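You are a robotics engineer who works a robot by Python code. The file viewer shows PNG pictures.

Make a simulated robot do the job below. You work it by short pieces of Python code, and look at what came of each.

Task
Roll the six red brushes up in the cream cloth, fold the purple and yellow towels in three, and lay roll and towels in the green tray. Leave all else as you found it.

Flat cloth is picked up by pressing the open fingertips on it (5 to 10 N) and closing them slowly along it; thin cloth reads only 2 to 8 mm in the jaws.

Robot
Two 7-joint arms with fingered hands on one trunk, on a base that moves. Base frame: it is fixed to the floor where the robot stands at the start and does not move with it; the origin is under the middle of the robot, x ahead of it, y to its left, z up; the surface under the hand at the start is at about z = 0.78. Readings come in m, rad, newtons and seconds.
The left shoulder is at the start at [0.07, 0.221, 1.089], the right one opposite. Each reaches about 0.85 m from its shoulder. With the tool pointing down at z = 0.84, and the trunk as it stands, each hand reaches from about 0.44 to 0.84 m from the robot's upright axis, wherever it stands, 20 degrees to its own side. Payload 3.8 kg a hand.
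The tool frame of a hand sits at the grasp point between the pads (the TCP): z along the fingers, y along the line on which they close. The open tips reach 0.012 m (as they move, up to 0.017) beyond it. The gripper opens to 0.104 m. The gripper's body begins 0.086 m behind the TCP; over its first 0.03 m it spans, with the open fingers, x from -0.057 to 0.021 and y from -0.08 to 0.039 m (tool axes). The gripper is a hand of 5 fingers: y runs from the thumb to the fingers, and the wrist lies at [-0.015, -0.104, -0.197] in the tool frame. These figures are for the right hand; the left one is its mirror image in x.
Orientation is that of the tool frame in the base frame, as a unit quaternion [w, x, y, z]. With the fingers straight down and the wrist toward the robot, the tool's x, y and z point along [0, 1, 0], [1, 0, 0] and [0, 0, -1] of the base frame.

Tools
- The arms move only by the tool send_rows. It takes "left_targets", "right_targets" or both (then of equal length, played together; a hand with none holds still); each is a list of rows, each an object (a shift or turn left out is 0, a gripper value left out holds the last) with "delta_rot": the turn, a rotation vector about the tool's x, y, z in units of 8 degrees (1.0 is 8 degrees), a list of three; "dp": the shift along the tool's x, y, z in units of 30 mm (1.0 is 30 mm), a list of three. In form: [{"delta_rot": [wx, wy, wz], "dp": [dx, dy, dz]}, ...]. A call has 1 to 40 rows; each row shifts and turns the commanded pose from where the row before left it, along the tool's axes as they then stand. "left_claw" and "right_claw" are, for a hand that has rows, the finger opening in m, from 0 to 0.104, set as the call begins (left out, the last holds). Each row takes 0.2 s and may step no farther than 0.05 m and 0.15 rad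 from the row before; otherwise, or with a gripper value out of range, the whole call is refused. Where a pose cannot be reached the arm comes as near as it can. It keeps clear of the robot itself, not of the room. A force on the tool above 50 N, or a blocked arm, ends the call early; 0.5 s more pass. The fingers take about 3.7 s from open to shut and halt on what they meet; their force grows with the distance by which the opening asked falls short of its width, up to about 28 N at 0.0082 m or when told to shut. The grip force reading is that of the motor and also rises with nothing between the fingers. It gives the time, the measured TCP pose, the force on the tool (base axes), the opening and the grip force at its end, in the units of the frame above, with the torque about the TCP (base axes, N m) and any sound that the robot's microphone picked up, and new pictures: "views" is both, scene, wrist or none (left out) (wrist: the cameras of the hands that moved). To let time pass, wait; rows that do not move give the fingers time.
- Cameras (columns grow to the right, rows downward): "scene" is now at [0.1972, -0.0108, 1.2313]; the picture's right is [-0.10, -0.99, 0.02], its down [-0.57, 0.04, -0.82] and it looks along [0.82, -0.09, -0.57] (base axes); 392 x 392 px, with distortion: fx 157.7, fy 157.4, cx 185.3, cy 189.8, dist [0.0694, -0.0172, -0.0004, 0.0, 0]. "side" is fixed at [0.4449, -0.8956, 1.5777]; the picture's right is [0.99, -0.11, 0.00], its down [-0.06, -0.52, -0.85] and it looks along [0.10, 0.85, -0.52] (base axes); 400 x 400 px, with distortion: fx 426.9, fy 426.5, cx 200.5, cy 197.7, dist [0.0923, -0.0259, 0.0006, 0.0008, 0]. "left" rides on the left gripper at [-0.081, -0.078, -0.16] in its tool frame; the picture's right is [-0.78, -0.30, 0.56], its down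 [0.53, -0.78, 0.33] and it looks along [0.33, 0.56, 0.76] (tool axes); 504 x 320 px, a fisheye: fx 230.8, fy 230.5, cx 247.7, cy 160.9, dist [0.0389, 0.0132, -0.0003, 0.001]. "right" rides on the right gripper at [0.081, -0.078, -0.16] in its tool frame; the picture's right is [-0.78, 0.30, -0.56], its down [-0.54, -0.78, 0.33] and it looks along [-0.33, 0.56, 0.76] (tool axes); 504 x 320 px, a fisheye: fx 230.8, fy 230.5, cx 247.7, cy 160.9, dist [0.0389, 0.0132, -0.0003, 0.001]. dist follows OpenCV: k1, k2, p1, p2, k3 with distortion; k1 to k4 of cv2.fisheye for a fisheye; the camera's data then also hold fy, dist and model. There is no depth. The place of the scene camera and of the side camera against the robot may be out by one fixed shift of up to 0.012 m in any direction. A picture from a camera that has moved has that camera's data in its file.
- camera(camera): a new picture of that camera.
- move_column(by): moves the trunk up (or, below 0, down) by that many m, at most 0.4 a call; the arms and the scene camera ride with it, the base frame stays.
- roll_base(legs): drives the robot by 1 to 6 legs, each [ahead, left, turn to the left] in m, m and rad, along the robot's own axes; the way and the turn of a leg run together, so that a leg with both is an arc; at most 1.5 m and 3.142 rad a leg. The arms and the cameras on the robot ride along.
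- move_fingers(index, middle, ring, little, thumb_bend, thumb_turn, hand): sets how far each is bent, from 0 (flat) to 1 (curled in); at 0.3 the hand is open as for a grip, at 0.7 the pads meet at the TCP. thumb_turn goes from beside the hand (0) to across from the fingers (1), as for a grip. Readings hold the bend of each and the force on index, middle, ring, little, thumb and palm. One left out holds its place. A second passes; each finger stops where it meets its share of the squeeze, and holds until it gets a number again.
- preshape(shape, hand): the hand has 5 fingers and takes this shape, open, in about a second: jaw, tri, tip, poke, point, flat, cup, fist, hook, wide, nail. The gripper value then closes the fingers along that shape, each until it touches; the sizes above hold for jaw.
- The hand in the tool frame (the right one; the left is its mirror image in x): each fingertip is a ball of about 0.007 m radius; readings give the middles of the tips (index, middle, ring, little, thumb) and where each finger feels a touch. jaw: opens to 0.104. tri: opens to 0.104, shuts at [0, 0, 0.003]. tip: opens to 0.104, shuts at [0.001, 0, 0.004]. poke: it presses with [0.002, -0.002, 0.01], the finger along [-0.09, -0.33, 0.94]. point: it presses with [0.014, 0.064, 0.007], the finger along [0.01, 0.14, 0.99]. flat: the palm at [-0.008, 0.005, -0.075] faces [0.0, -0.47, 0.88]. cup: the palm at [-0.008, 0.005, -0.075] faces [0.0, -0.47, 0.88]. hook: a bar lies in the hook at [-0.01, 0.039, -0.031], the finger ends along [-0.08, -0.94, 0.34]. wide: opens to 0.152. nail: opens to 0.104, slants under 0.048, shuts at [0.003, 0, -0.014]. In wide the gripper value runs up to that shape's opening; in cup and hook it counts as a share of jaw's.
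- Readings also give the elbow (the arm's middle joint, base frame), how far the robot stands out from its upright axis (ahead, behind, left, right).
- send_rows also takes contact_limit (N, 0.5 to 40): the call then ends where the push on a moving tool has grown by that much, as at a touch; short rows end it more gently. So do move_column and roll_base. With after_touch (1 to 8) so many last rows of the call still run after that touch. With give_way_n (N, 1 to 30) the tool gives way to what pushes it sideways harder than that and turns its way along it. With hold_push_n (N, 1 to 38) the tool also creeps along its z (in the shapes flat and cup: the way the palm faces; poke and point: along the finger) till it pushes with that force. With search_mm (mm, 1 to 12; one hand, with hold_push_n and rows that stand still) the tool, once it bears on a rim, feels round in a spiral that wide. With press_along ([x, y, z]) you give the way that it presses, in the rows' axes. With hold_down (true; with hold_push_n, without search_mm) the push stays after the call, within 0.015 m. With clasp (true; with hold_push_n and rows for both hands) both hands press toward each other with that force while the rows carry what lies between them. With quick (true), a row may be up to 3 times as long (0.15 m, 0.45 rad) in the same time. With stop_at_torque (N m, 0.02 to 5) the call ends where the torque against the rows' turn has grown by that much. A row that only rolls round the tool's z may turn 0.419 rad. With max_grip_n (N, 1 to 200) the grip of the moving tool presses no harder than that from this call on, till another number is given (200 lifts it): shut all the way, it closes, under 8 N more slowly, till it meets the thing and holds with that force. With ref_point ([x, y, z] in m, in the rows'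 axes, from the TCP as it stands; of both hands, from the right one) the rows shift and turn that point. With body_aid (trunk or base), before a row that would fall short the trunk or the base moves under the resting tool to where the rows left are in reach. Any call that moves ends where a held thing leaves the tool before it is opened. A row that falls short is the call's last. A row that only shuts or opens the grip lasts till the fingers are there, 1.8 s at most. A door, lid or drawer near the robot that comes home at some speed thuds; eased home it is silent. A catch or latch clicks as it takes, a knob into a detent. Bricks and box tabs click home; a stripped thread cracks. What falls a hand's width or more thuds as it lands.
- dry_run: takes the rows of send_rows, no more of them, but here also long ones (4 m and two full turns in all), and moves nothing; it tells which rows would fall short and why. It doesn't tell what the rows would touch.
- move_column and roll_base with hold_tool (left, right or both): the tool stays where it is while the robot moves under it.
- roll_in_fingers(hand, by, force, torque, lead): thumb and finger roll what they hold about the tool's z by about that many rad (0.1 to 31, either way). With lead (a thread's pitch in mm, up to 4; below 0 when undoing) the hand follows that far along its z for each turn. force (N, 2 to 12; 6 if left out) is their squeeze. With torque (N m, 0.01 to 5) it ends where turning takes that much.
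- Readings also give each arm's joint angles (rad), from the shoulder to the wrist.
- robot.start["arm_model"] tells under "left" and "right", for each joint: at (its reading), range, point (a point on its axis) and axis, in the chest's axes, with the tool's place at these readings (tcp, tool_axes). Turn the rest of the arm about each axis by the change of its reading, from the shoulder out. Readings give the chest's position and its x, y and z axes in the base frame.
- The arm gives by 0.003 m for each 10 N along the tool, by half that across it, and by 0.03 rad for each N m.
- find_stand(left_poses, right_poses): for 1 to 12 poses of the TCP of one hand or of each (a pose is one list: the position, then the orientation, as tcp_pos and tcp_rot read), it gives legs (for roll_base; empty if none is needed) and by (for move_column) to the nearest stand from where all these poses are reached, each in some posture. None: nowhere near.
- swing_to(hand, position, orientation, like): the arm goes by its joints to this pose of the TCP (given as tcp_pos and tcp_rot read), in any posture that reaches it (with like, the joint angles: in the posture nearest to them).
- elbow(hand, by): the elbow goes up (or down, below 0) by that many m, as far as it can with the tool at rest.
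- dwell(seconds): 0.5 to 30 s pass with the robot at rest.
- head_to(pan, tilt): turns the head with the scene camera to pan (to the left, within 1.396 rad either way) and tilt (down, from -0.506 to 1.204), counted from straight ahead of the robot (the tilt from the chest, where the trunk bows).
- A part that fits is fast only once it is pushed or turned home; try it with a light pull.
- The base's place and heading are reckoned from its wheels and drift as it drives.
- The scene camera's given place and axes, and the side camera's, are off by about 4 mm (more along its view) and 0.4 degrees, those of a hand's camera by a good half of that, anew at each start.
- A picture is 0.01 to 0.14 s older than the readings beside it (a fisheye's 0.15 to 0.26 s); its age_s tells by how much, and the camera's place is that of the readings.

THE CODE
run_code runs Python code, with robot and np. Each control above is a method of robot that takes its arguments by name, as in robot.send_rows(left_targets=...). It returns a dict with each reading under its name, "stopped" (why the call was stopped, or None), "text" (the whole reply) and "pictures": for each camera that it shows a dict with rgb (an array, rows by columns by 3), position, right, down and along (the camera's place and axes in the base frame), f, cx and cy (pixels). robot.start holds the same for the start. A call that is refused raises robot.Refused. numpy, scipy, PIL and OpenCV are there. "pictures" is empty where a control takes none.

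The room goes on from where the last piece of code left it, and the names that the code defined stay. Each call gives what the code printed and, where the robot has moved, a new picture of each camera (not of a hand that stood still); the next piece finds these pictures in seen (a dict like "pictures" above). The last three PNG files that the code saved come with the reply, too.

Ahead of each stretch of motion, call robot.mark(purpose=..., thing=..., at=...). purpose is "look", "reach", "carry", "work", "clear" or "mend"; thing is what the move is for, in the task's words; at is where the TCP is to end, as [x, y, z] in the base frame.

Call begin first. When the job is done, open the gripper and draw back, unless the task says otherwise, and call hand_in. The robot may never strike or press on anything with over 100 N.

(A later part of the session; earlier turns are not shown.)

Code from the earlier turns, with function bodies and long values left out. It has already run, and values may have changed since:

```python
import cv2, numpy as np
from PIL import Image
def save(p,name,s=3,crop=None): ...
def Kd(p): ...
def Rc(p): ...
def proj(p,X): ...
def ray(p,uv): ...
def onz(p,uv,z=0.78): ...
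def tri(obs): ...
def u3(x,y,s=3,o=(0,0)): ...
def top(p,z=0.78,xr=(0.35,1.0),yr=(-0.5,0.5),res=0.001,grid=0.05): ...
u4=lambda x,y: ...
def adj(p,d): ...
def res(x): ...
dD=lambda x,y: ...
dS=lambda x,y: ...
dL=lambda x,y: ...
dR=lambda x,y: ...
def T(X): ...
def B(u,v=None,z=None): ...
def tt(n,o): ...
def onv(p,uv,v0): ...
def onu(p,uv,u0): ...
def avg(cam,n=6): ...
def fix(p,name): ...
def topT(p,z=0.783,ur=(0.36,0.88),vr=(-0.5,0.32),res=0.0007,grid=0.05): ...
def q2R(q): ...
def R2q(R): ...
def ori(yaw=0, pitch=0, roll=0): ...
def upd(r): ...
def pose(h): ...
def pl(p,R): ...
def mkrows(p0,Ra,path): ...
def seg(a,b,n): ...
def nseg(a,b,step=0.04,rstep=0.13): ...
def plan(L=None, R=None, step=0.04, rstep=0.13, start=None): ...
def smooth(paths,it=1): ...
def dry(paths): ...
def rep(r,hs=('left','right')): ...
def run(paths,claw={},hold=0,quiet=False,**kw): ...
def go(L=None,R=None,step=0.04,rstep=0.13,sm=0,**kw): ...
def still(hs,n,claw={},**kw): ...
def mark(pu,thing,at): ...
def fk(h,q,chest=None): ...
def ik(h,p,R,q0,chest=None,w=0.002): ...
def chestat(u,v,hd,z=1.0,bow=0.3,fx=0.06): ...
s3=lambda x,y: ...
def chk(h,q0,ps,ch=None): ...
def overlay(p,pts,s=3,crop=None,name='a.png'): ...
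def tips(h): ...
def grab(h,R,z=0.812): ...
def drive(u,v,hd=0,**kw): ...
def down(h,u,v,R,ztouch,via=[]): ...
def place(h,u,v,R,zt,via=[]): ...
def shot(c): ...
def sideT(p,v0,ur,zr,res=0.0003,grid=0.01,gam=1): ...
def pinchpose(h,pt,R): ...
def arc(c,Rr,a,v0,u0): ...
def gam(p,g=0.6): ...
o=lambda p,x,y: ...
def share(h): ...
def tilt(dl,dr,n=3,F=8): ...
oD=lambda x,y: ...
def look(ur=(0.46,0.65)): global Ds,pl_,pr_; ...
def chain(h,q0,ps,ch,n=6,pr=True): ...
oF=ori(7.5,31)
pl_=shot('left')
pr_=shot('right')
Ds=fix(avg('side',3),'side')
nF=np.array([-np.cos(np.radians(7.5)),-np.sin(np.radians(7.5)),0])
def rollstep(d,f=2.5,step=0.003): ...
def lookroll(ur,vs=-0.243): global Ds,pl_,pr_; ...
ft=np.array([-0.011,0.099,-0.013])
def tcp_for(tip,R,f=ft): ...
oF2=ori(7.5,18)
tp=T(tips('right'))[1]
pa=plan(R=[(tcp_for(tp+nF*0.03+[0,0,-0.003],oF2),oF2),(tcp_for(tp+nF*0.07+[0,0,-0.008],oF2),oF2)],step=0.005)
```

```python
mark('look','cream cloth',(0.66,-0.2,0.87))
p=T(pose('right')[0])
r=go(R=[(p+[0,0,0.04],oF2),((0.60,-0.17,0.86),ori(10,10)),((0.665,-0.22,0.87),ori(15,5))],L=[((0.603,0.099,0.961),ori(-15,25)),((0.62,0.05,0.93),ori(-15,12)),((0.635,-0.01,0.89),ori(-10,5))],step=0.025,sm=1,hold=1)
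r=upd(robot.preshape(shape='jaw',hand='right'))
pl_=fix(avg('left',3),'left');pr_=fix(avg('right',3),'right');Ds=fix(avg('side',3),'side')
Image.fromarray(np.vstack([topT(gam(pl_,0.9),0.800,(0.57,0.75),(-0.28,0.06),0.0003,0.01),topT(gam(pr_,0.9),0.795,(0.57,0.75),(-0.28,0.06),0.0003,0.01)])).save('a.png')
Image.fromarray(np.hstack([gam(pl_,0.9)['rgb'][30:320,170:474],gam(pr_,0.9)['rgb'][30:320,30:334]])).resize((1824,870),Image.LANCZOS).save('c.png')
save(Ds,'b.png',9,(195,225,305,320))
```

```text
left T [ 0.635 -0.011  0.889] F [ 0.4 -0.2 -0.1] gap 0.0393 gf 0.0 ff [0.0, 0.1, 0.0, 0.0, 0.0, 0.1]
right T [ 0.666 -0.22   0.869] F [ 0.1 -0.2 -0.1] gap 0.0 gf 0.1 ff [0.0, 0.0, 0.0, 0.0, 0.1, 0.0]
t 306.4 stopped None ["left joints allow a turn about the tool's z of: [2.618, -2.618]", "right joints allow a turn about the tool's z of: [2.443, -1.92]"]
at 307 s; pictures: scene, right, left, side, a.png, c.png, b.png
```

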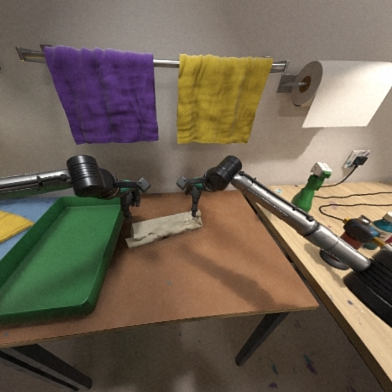

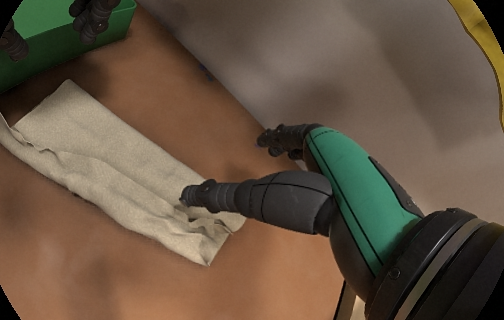

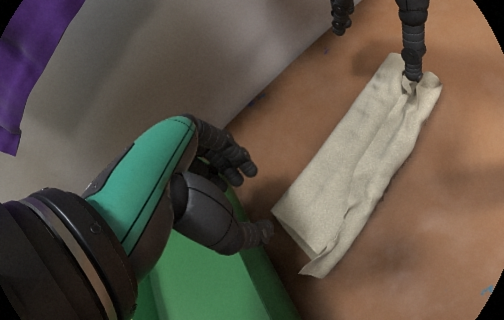

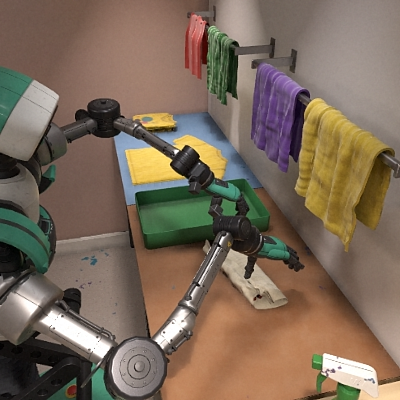

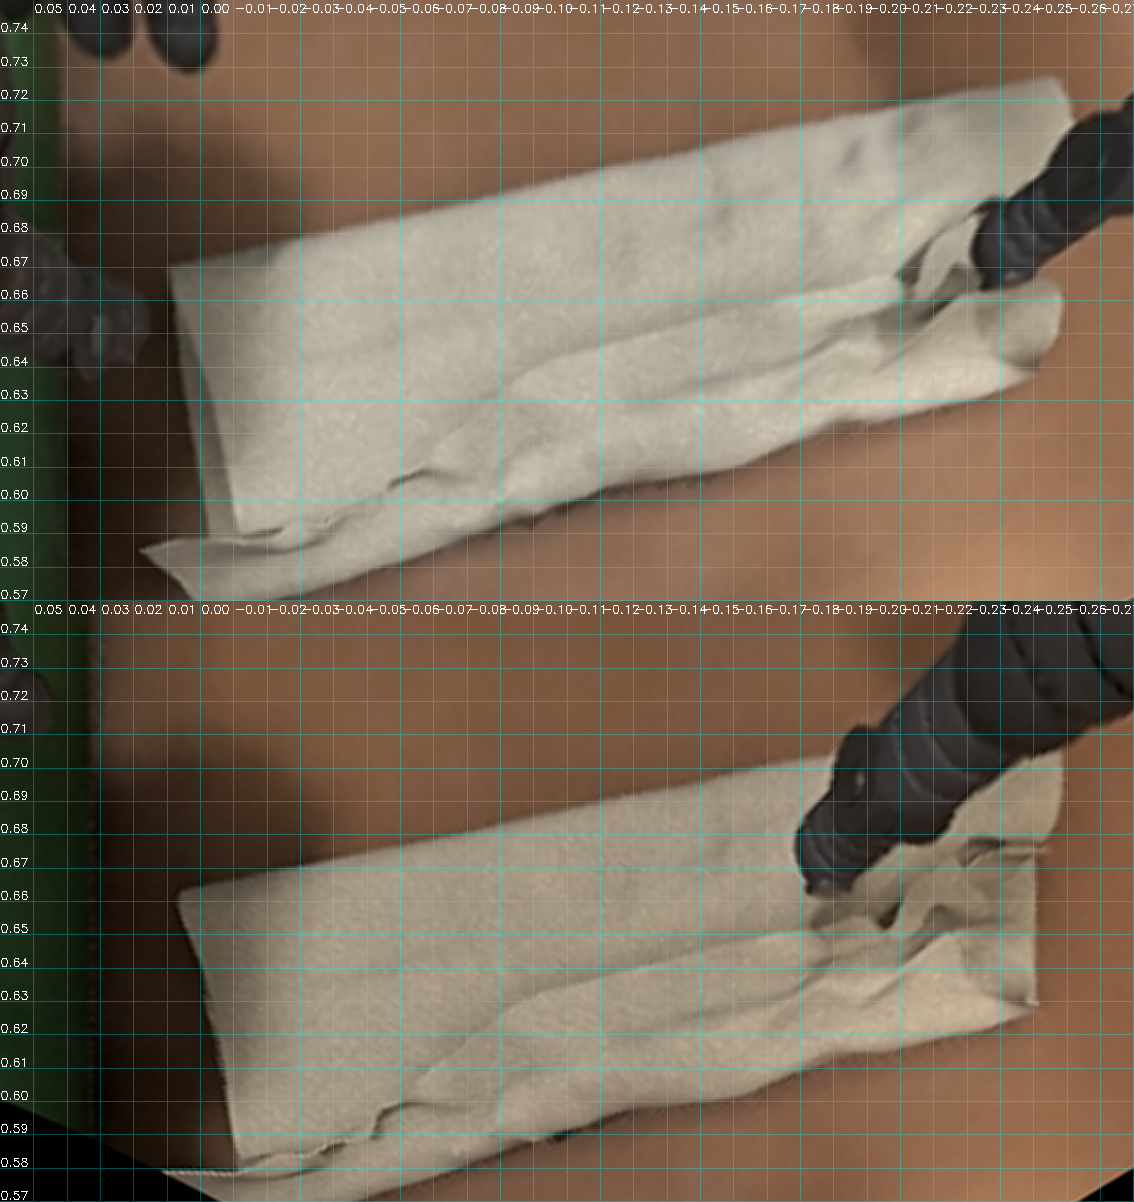

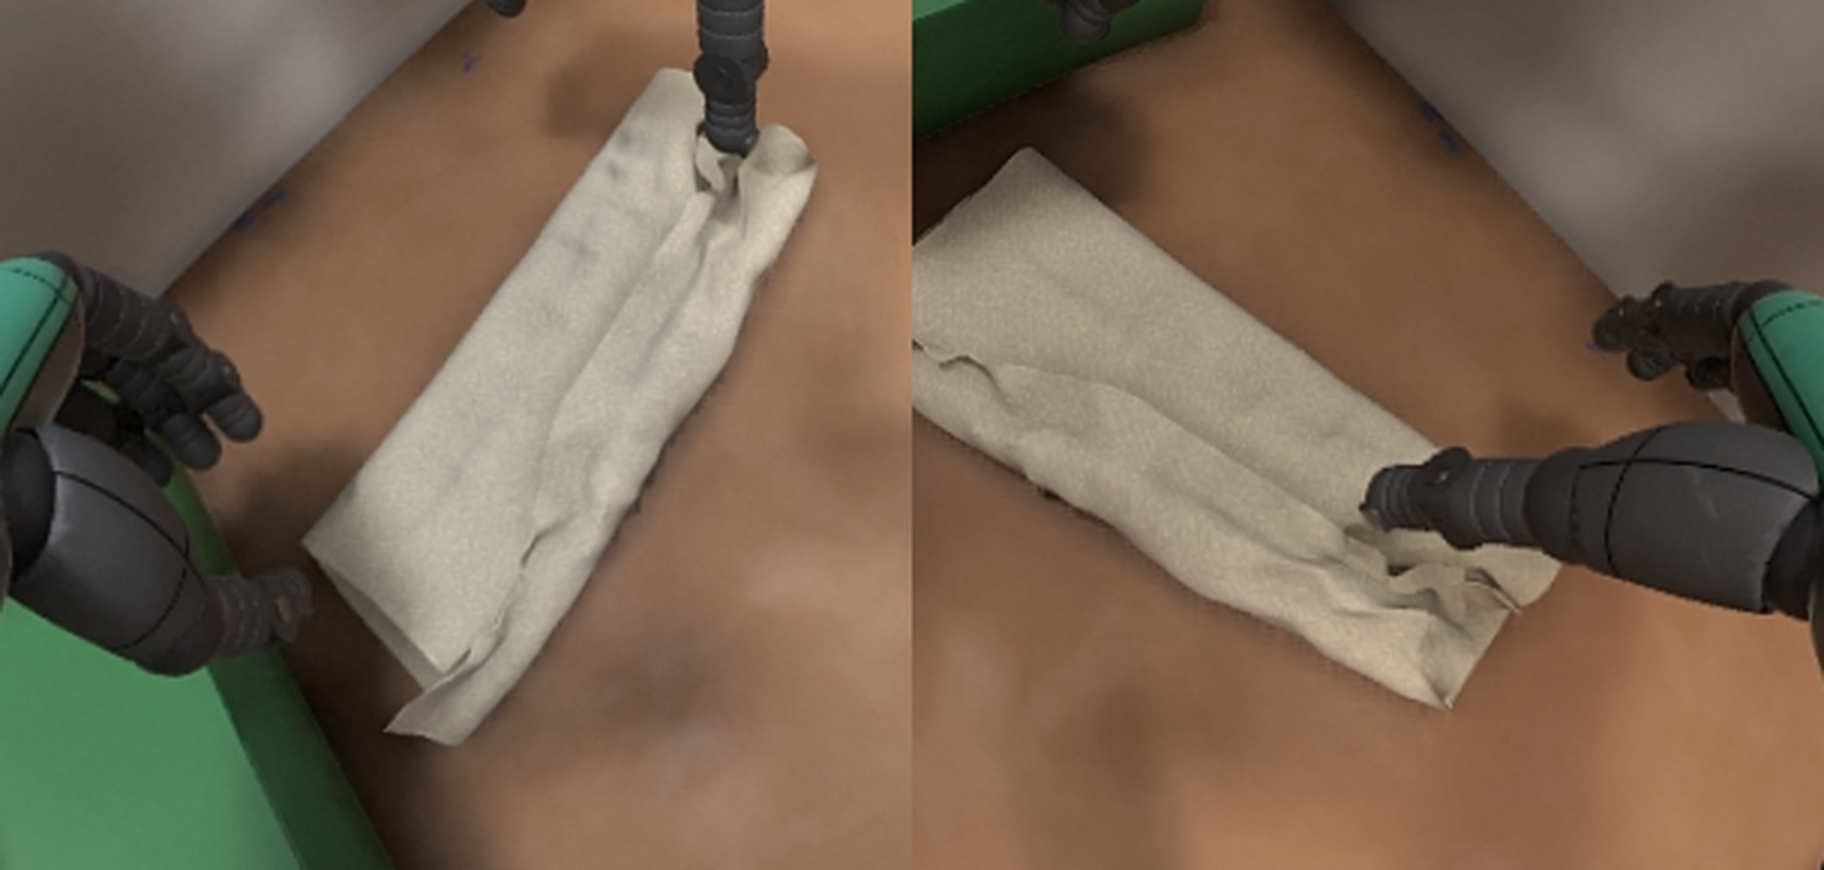

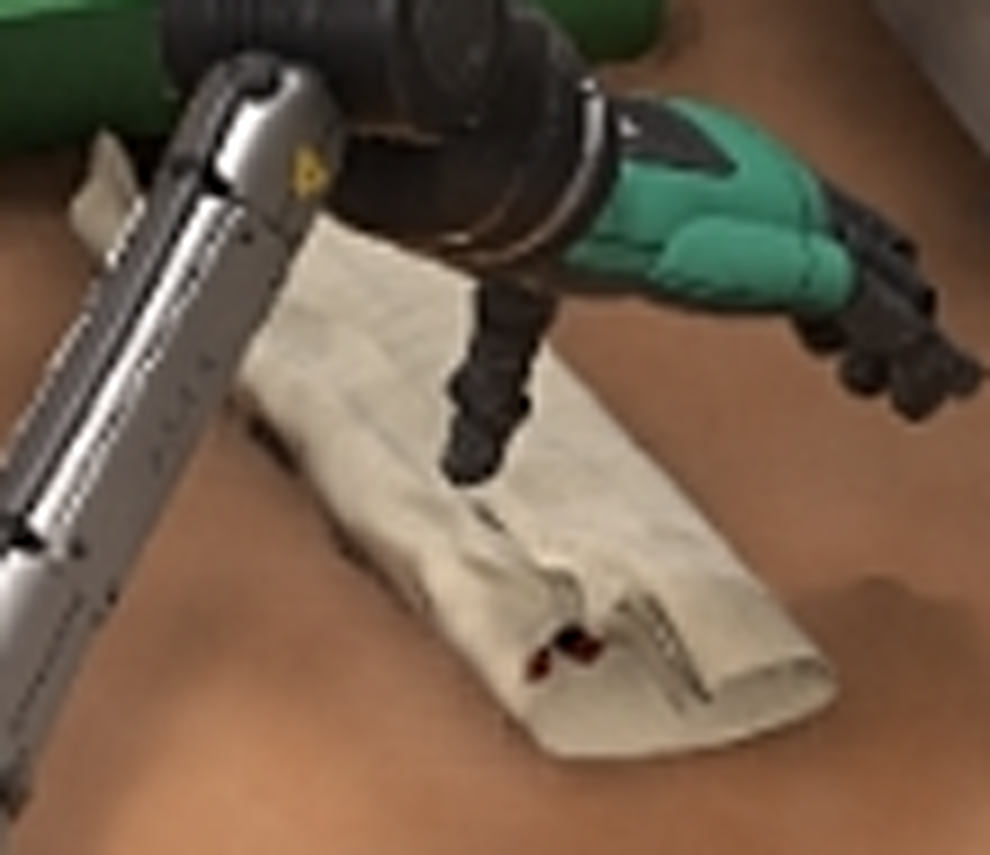

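```python
mark('mend','cream cloth',(0.645,-0.20,0.85))
r=go(R=[((0.655,-0.215,0.852),ori(22,0))],L=[((0.60,-0.03,0.856),ori(-5,0))],step=0.008,claw={'left':0.03,'right':0.03},hold=6)
pl_=fix(avg('left',4),'left');pr_=fix(avg('right',4),'right');Ds=fix(avg('side',3),'side')
Image.fromarray(np.vstack([topT(gam(pl_,0.9),0.800,(0.55,0.74),(-0.28,0.06),0.0003,0.01),topT(gam(pr_,0.9),0.795,(0.55,0.74),(-0.28,0.06),0.0003,0.01)])).save('a.png')
Image.fromarray(np.hstack([gam(pl_,0.9)['rgb'][20:320,200:504],gam(pr_,0.9)['rgb'][20:320,0:304]])).resize((1824,900),Image.LANCZOS).save('c.png')
save(Ds,'b.png',9,(195,225,305,320))
```

```text
left T [ 0.6   -0.03   0.857] F [ 0.5 -0.3 -0.1] gap 0.0313 gf 0.0 ff [0.0, 0.0, 0.0, 0.1, 0.0, 0.0]
right T [ 0.655 -0.215  0.852] F [ 0.3 -0.2 -0.1] gap 0.0313 gf 0.0 ff [0.0, 0.0, 0.0, 0.1, 0.0, 0.1]
t 310.1 stopped None ["left joints allow a turn about the tool's z of: [3.316, -2.269]", "right joints allow a turn about the tool's z of: [2.443, -1.745]"]
at 310 s; pictures: scene, right, left, side, a.png, c.png, b.png
```

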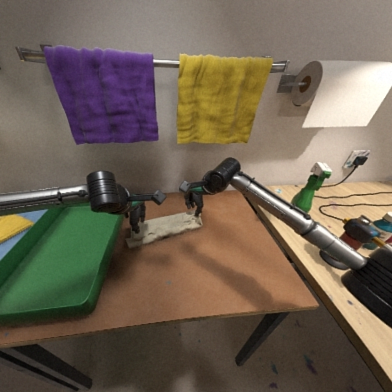

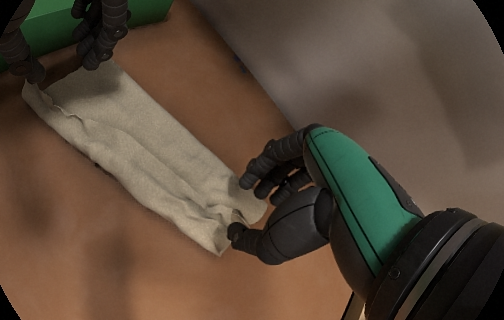

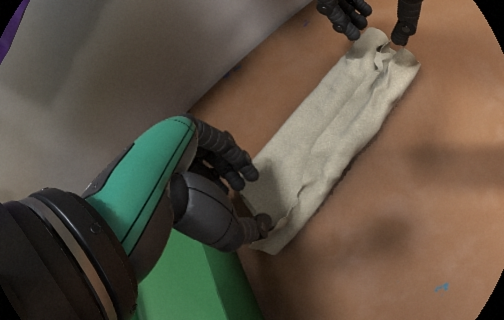

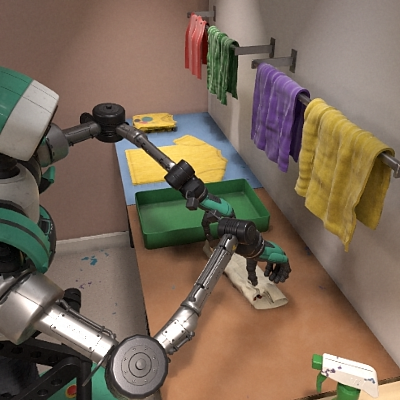

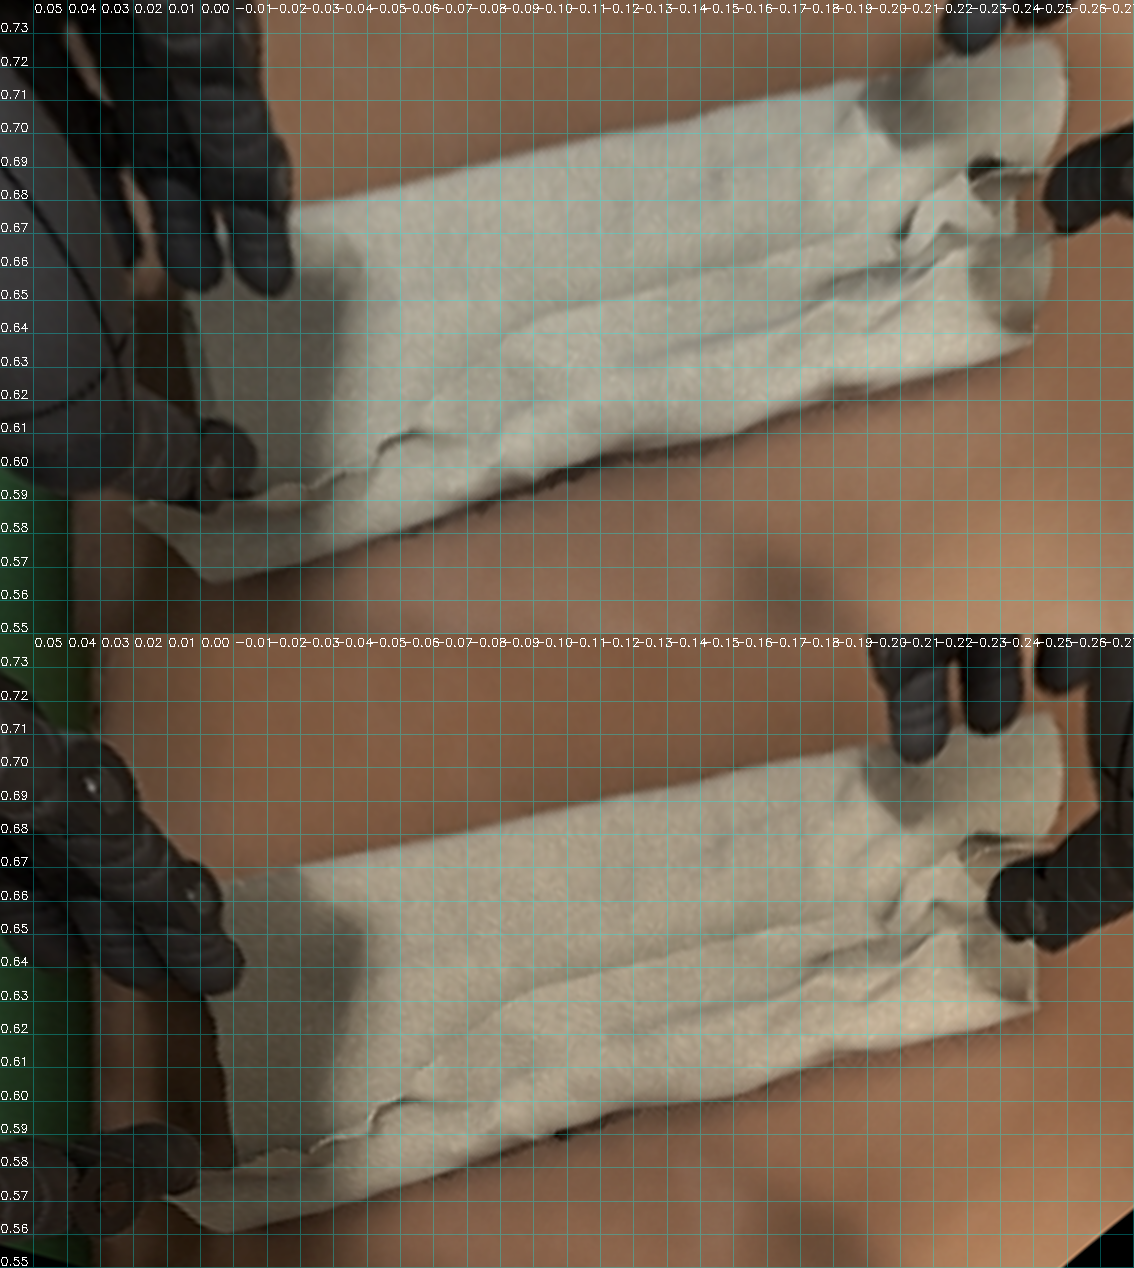

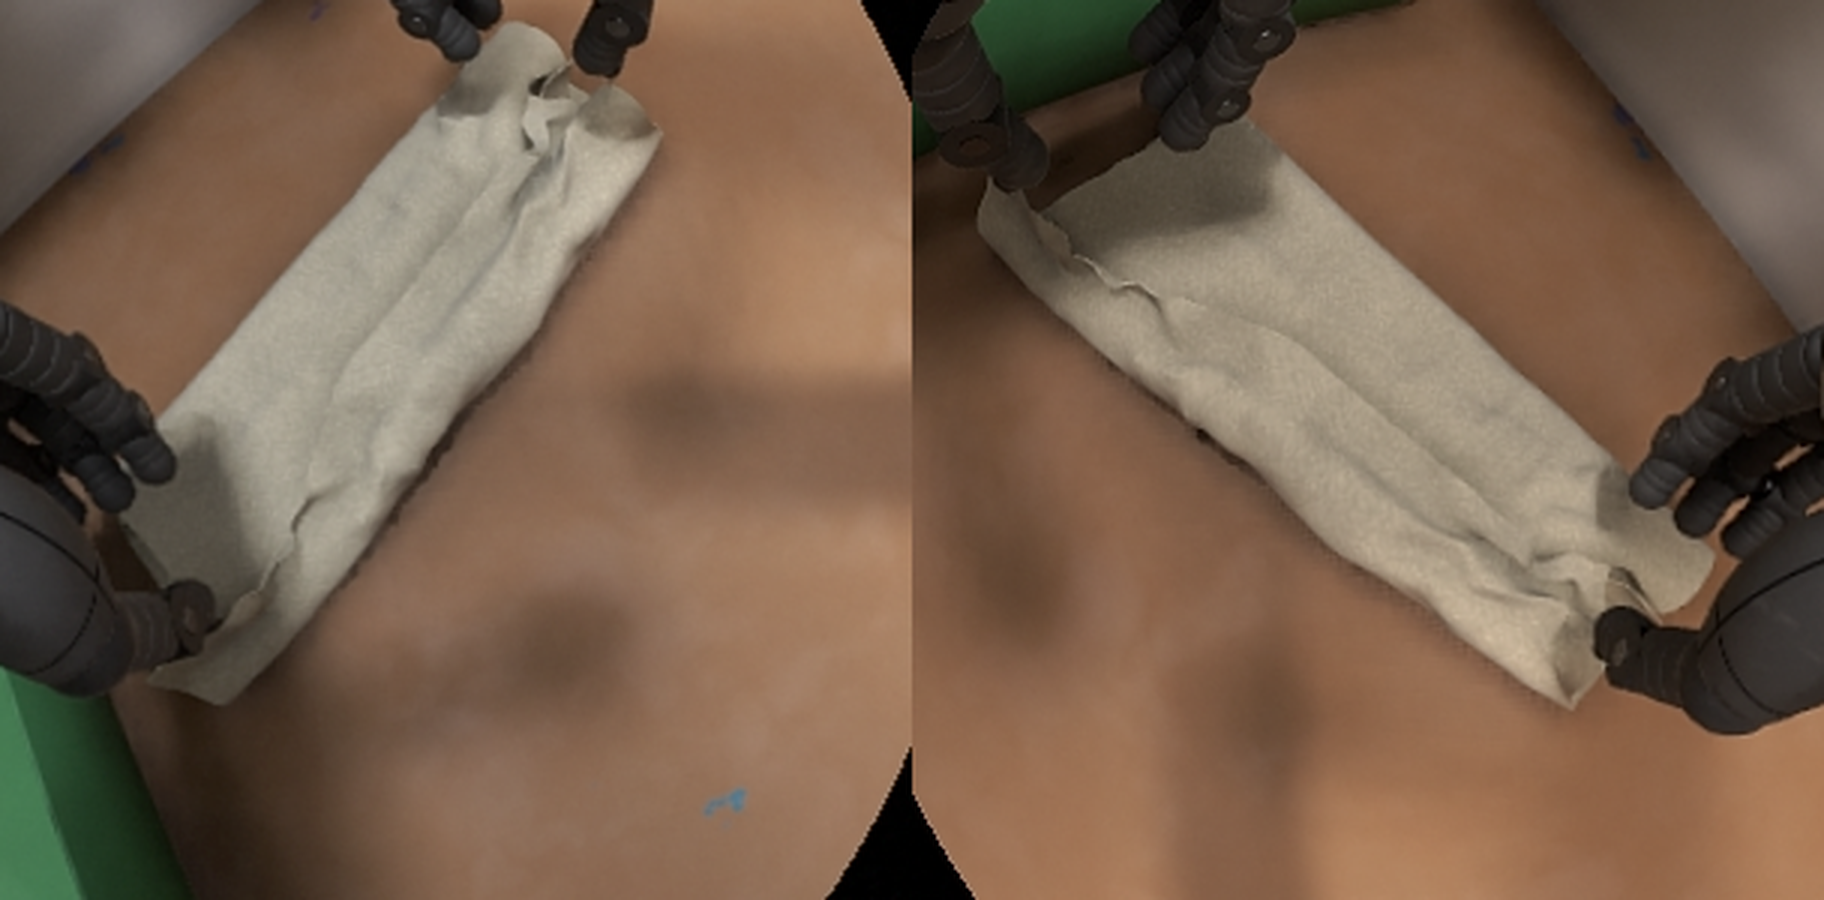

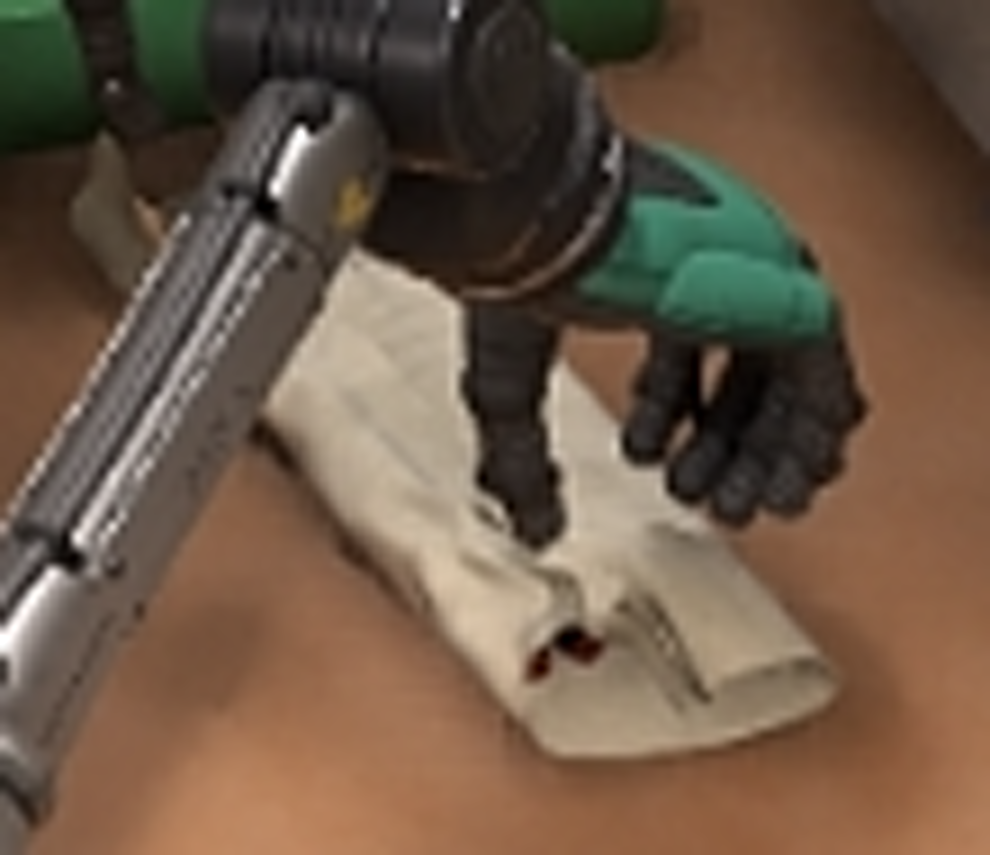

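```python
mark('mend','cream cloth',(0.583,-0.026,0.811))
oL=ori(-3,5)
r=go(L=[((0.585,-0.026,0.835),oL),((0.583,-0.026,0.811),oL)],step=0.007,contact_limit=3,quiet=True)
r=still(['left'],7,claw={'left':0.0},max_grip_n=10)
r=go(L=[((0.568,-0.028,0.826),oL)],step=0.005,hold=2)
def tv(ur,z=(0.80,0.795),vr=(-0.30,0.05),side=(190,225,305,325)):
    global pl_,pr_,Ds
    shot('left');pl_=fix(avg('left',2),'left');pr_=fix(avg('right',2),'right');Ds=fix(avg('side',3),'side')
    Image.fromarray(np.vstack([topT(gam(pl_,0.9),z[0],ur,vr,0.00036,0.01),topT(gam(pr_,0.9),z[1],ur,vr,0.00036,0.01)])).save('a.png')
    Image.fromarray(np.hstack([gam(pl_,0.9)['rgb'][20:320,200:504],gam(pr_,0.9)['rgb'][20:320,0:304]])).resize((1520,750),Image.LANCZOS).save('c.png')
    save(Ds,'b.png',7,side)
tv((0.53,0.74))
```

```text
left T [ 0.583 -0.026  0.812] F [ 0.4 -0.2  1.5] gap 0.0 gf 7.6 ff [0.3, 0.0, 0.0, 0.0, 0.0, 0.0]
t 316.0 stopped None ["left joints allow a turn about the tool's z of: [0.873, -1.92]"]
left T [ 0.568 -0.029  0.826] F [ 0.7 -0.3 -0.2] gap 0.0 gf 9.9 ff [0.0, 0.0, 0.0, 0.0, 0.1, 0.0]
t 317.6 stopped None ["left joints allow a turn about the tool's z of: [3.84, -1.92]"]
at 318 s; pictures: scene, left, side, a.png, c.png, b.png
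```

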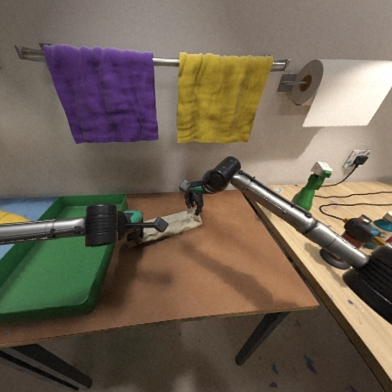

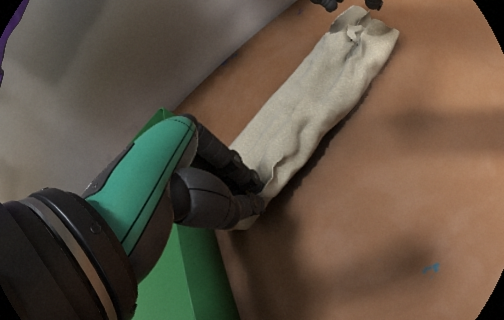

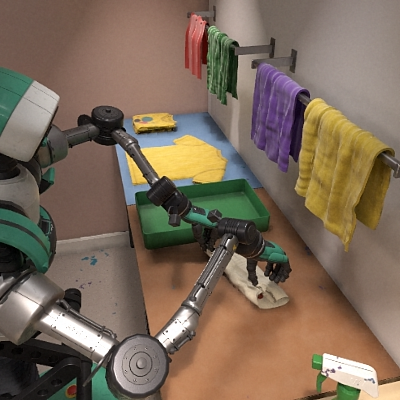

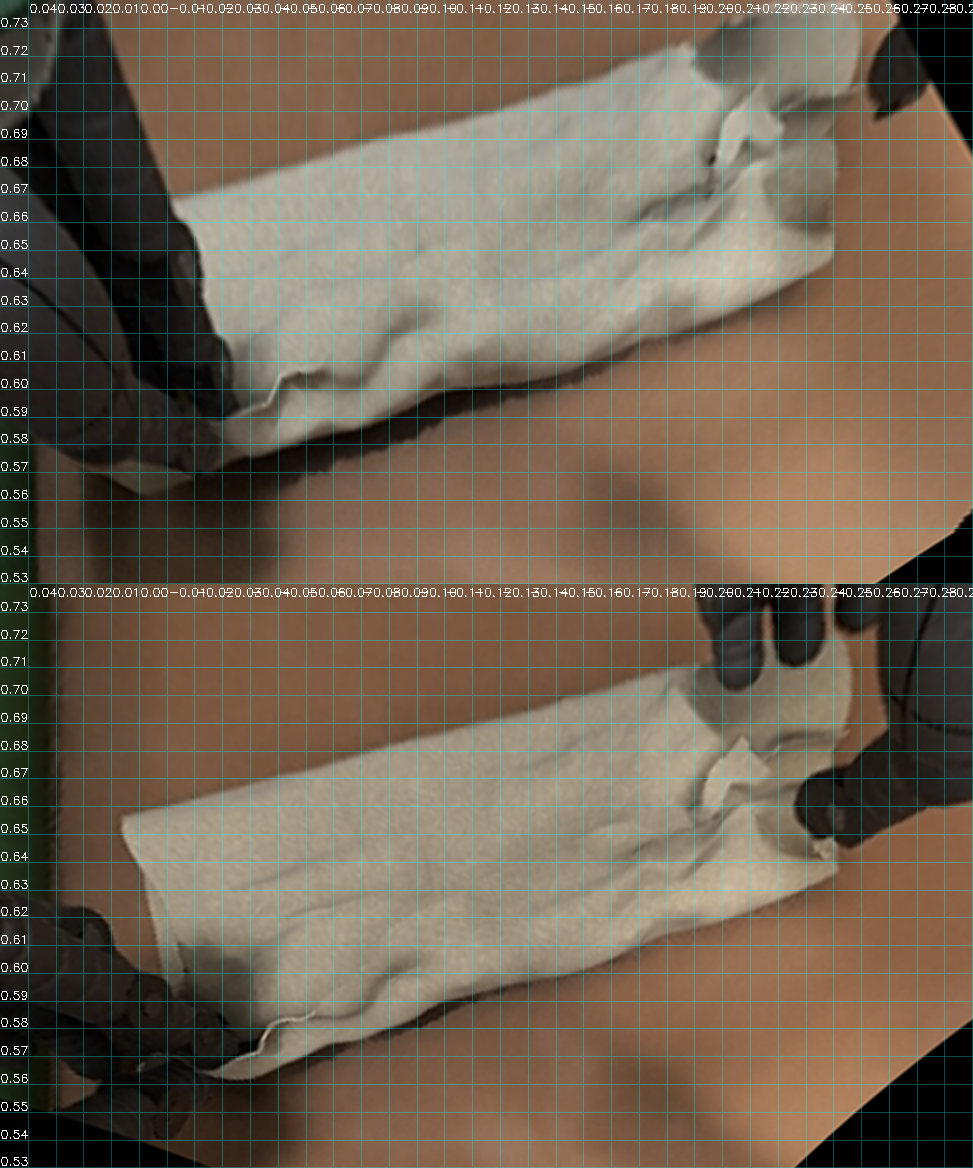

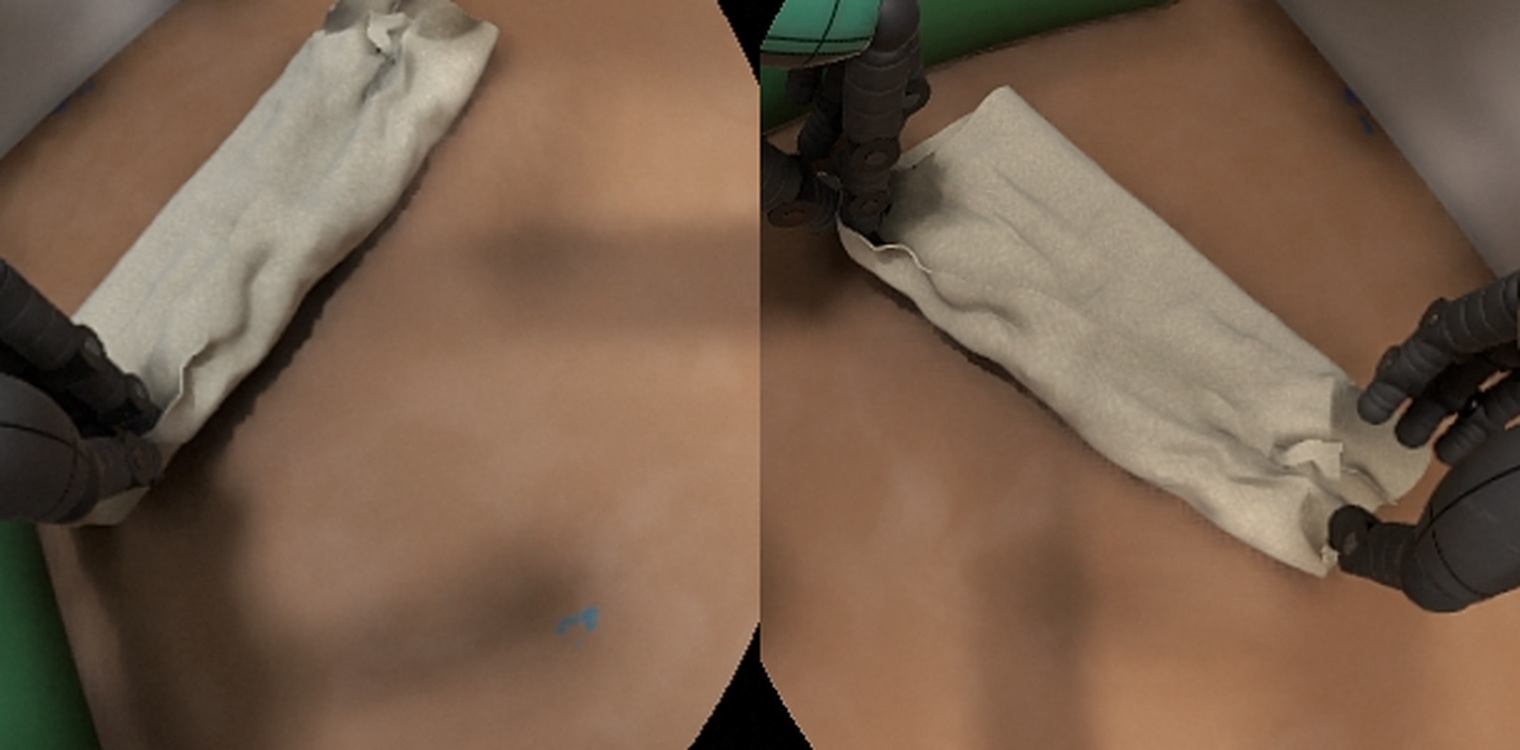

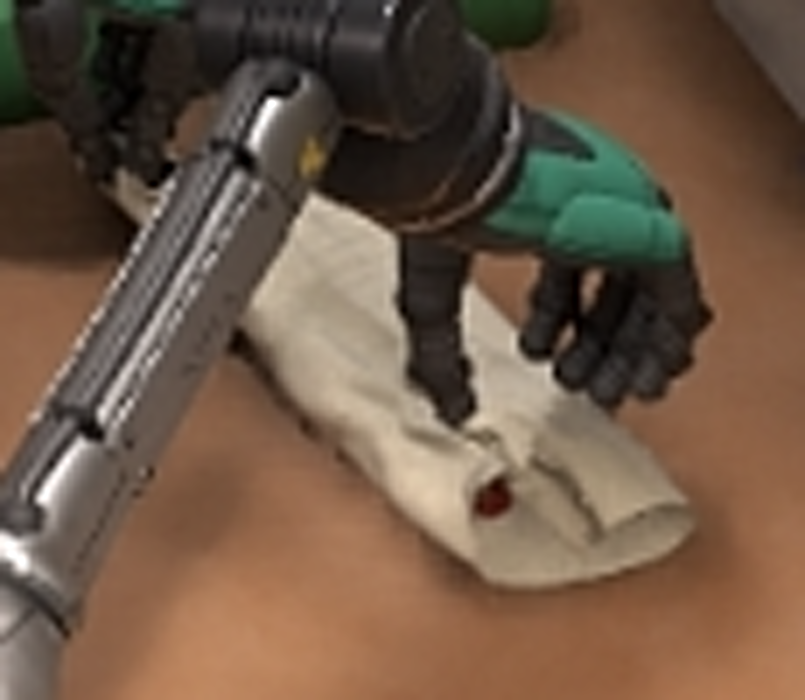

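```python
oR=ori(22,0)
r=go(R=[((0.640,-0.192,0.828),oR)],step=0.008,claw={'right':0.026},quiet=True)
r=go(R=[((0.640,-0.192,0.800),oR)],step=0.004,contact_limit=2)
print(T(tips('right')))
tv((0.53,0.74))
```

```text
right T [ 0.64  -0.192  0.807] F [-0.  -0.2  0.3] gap 0.0253 gf 0.1 ff [0.0, 0.0, 0.1, 0.1, 0.1, 0.0]
t 321.2 stopped stopped in row 8 (right hand): the force on the tool changed by as much as was asked; the commanded pose now lies on the row's line, as far along as the tool got ["right joints allow a turn about the tool's z of: [1.396, -1.745]", "stopped in row 8 (right hand): the force on the tool changed by as much as was asked; the commanded pose now lies on the row's line, as far along as the tool got"]
[[ 0.657 -0.18   0.803]
 [ 0.663 -0.195  0.803]
 [ 0.668 -0.21   0.806]
 [ 0.678 -0.224  0.819]
 [ 0.621 -0.2    0.804]]
at 321 s; pictures: scene, right, side, a.png, c.png, b.png
```

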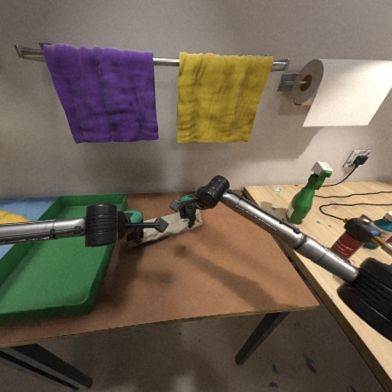

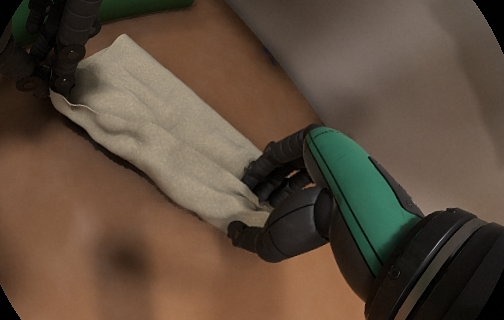

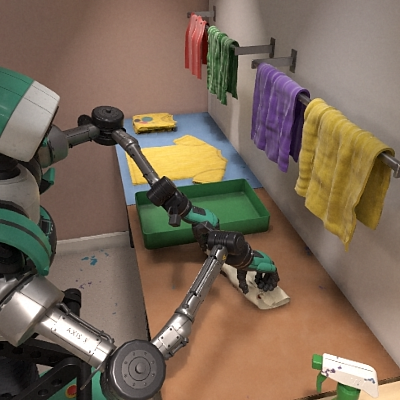

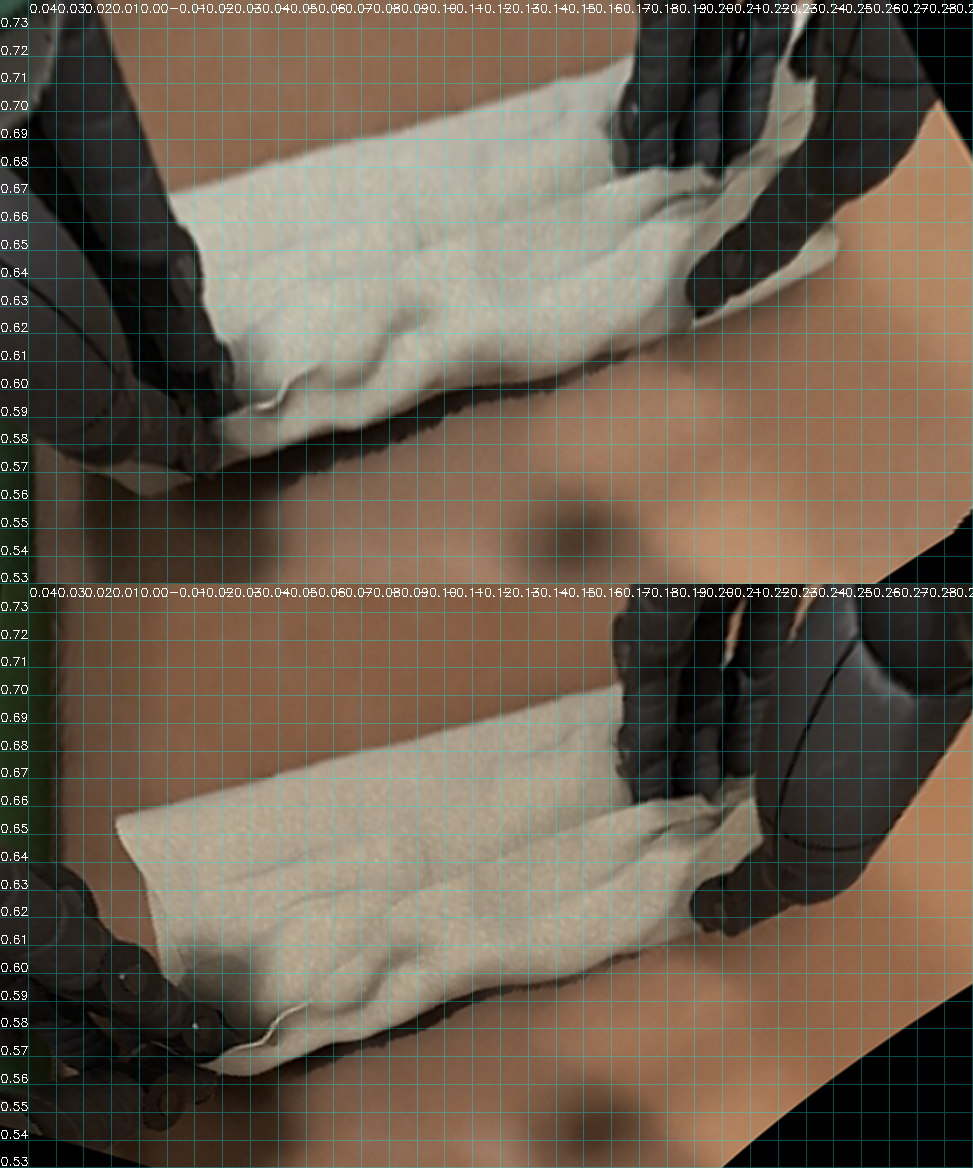

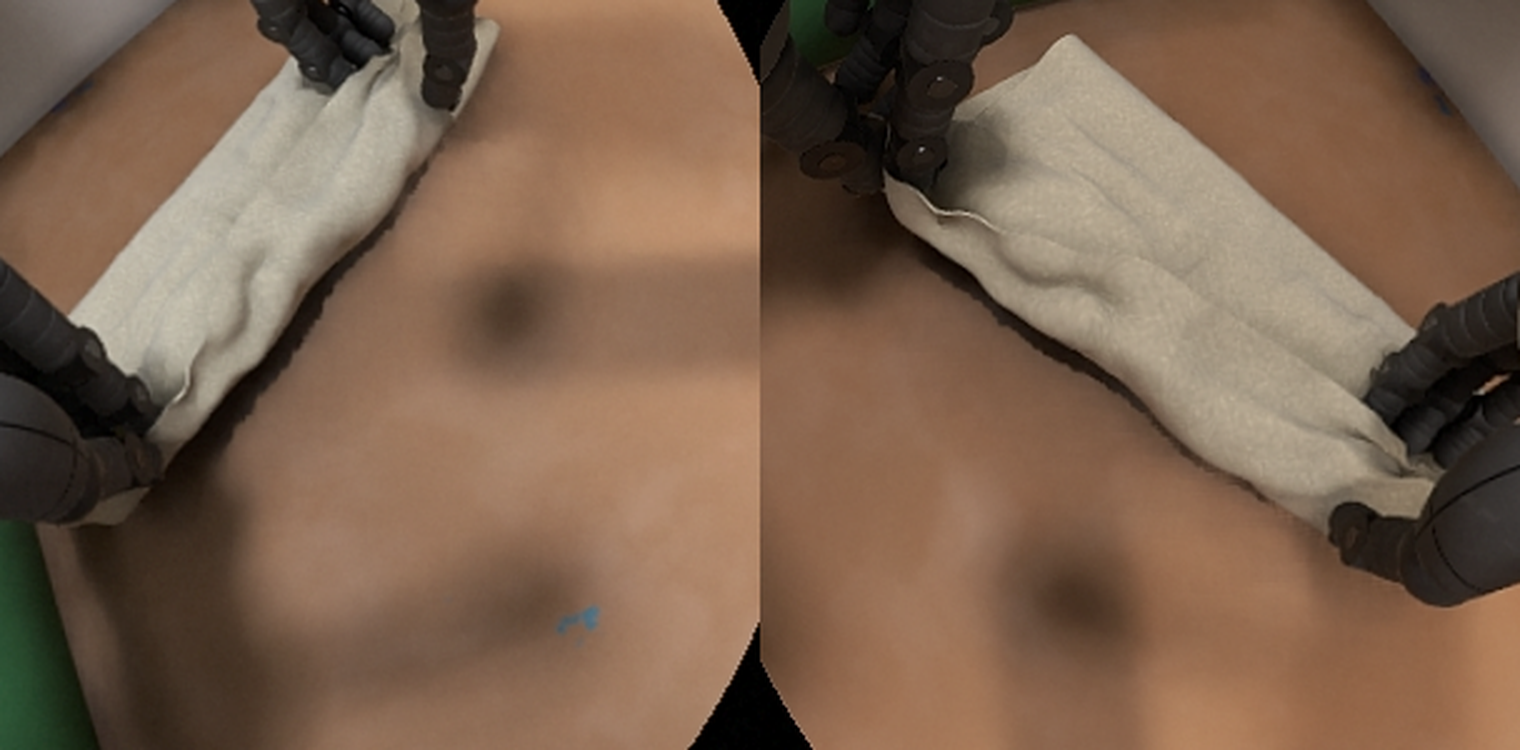

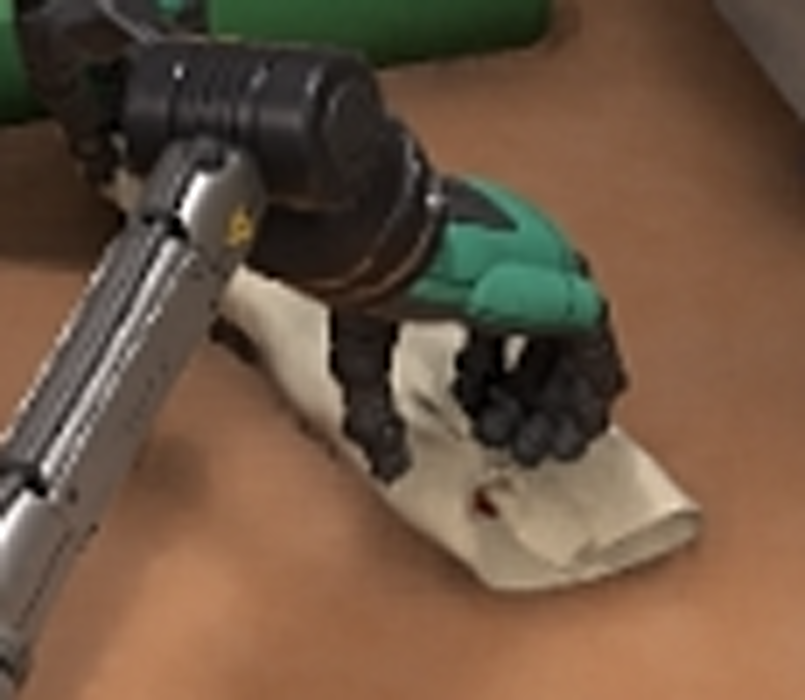

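```python
r=go(R=[((0.636,-0.193,0.809),oR)],step=0.001,claw={'right':0.0},max_grip_n=10,hold=4)
r=go(R=[((0.618,-0.196,0.822),oR)],step=0.005,hold=2)
tv((0.53,0.74))
```

```text
right T [ 0.635 -0.193  0.811] F [-0.4  0.7  3.9] gap 0.0 gf 9.3 ff [0.1, 0.0, 0.0, 0.0, 0.0, 0.0]
t 323.4 stopped None ["right joints allow a turn about the tool's z of: [1.396, -1.92]"]
right T [ 0.619 -0.197  0.82 ] F [ 0.2 -0.1 -0.3] gap 0.0 gf 10.1 ff [0.0, 0.1, 0.1, 0.0, 0.1, 0.1]
t 325.0 stopped None ["right joints allow a turn about the tool's z of: [1.222, -2.269]"]
at 325 s; pictures: scene, right, side, a.png, c.png, b.png
```

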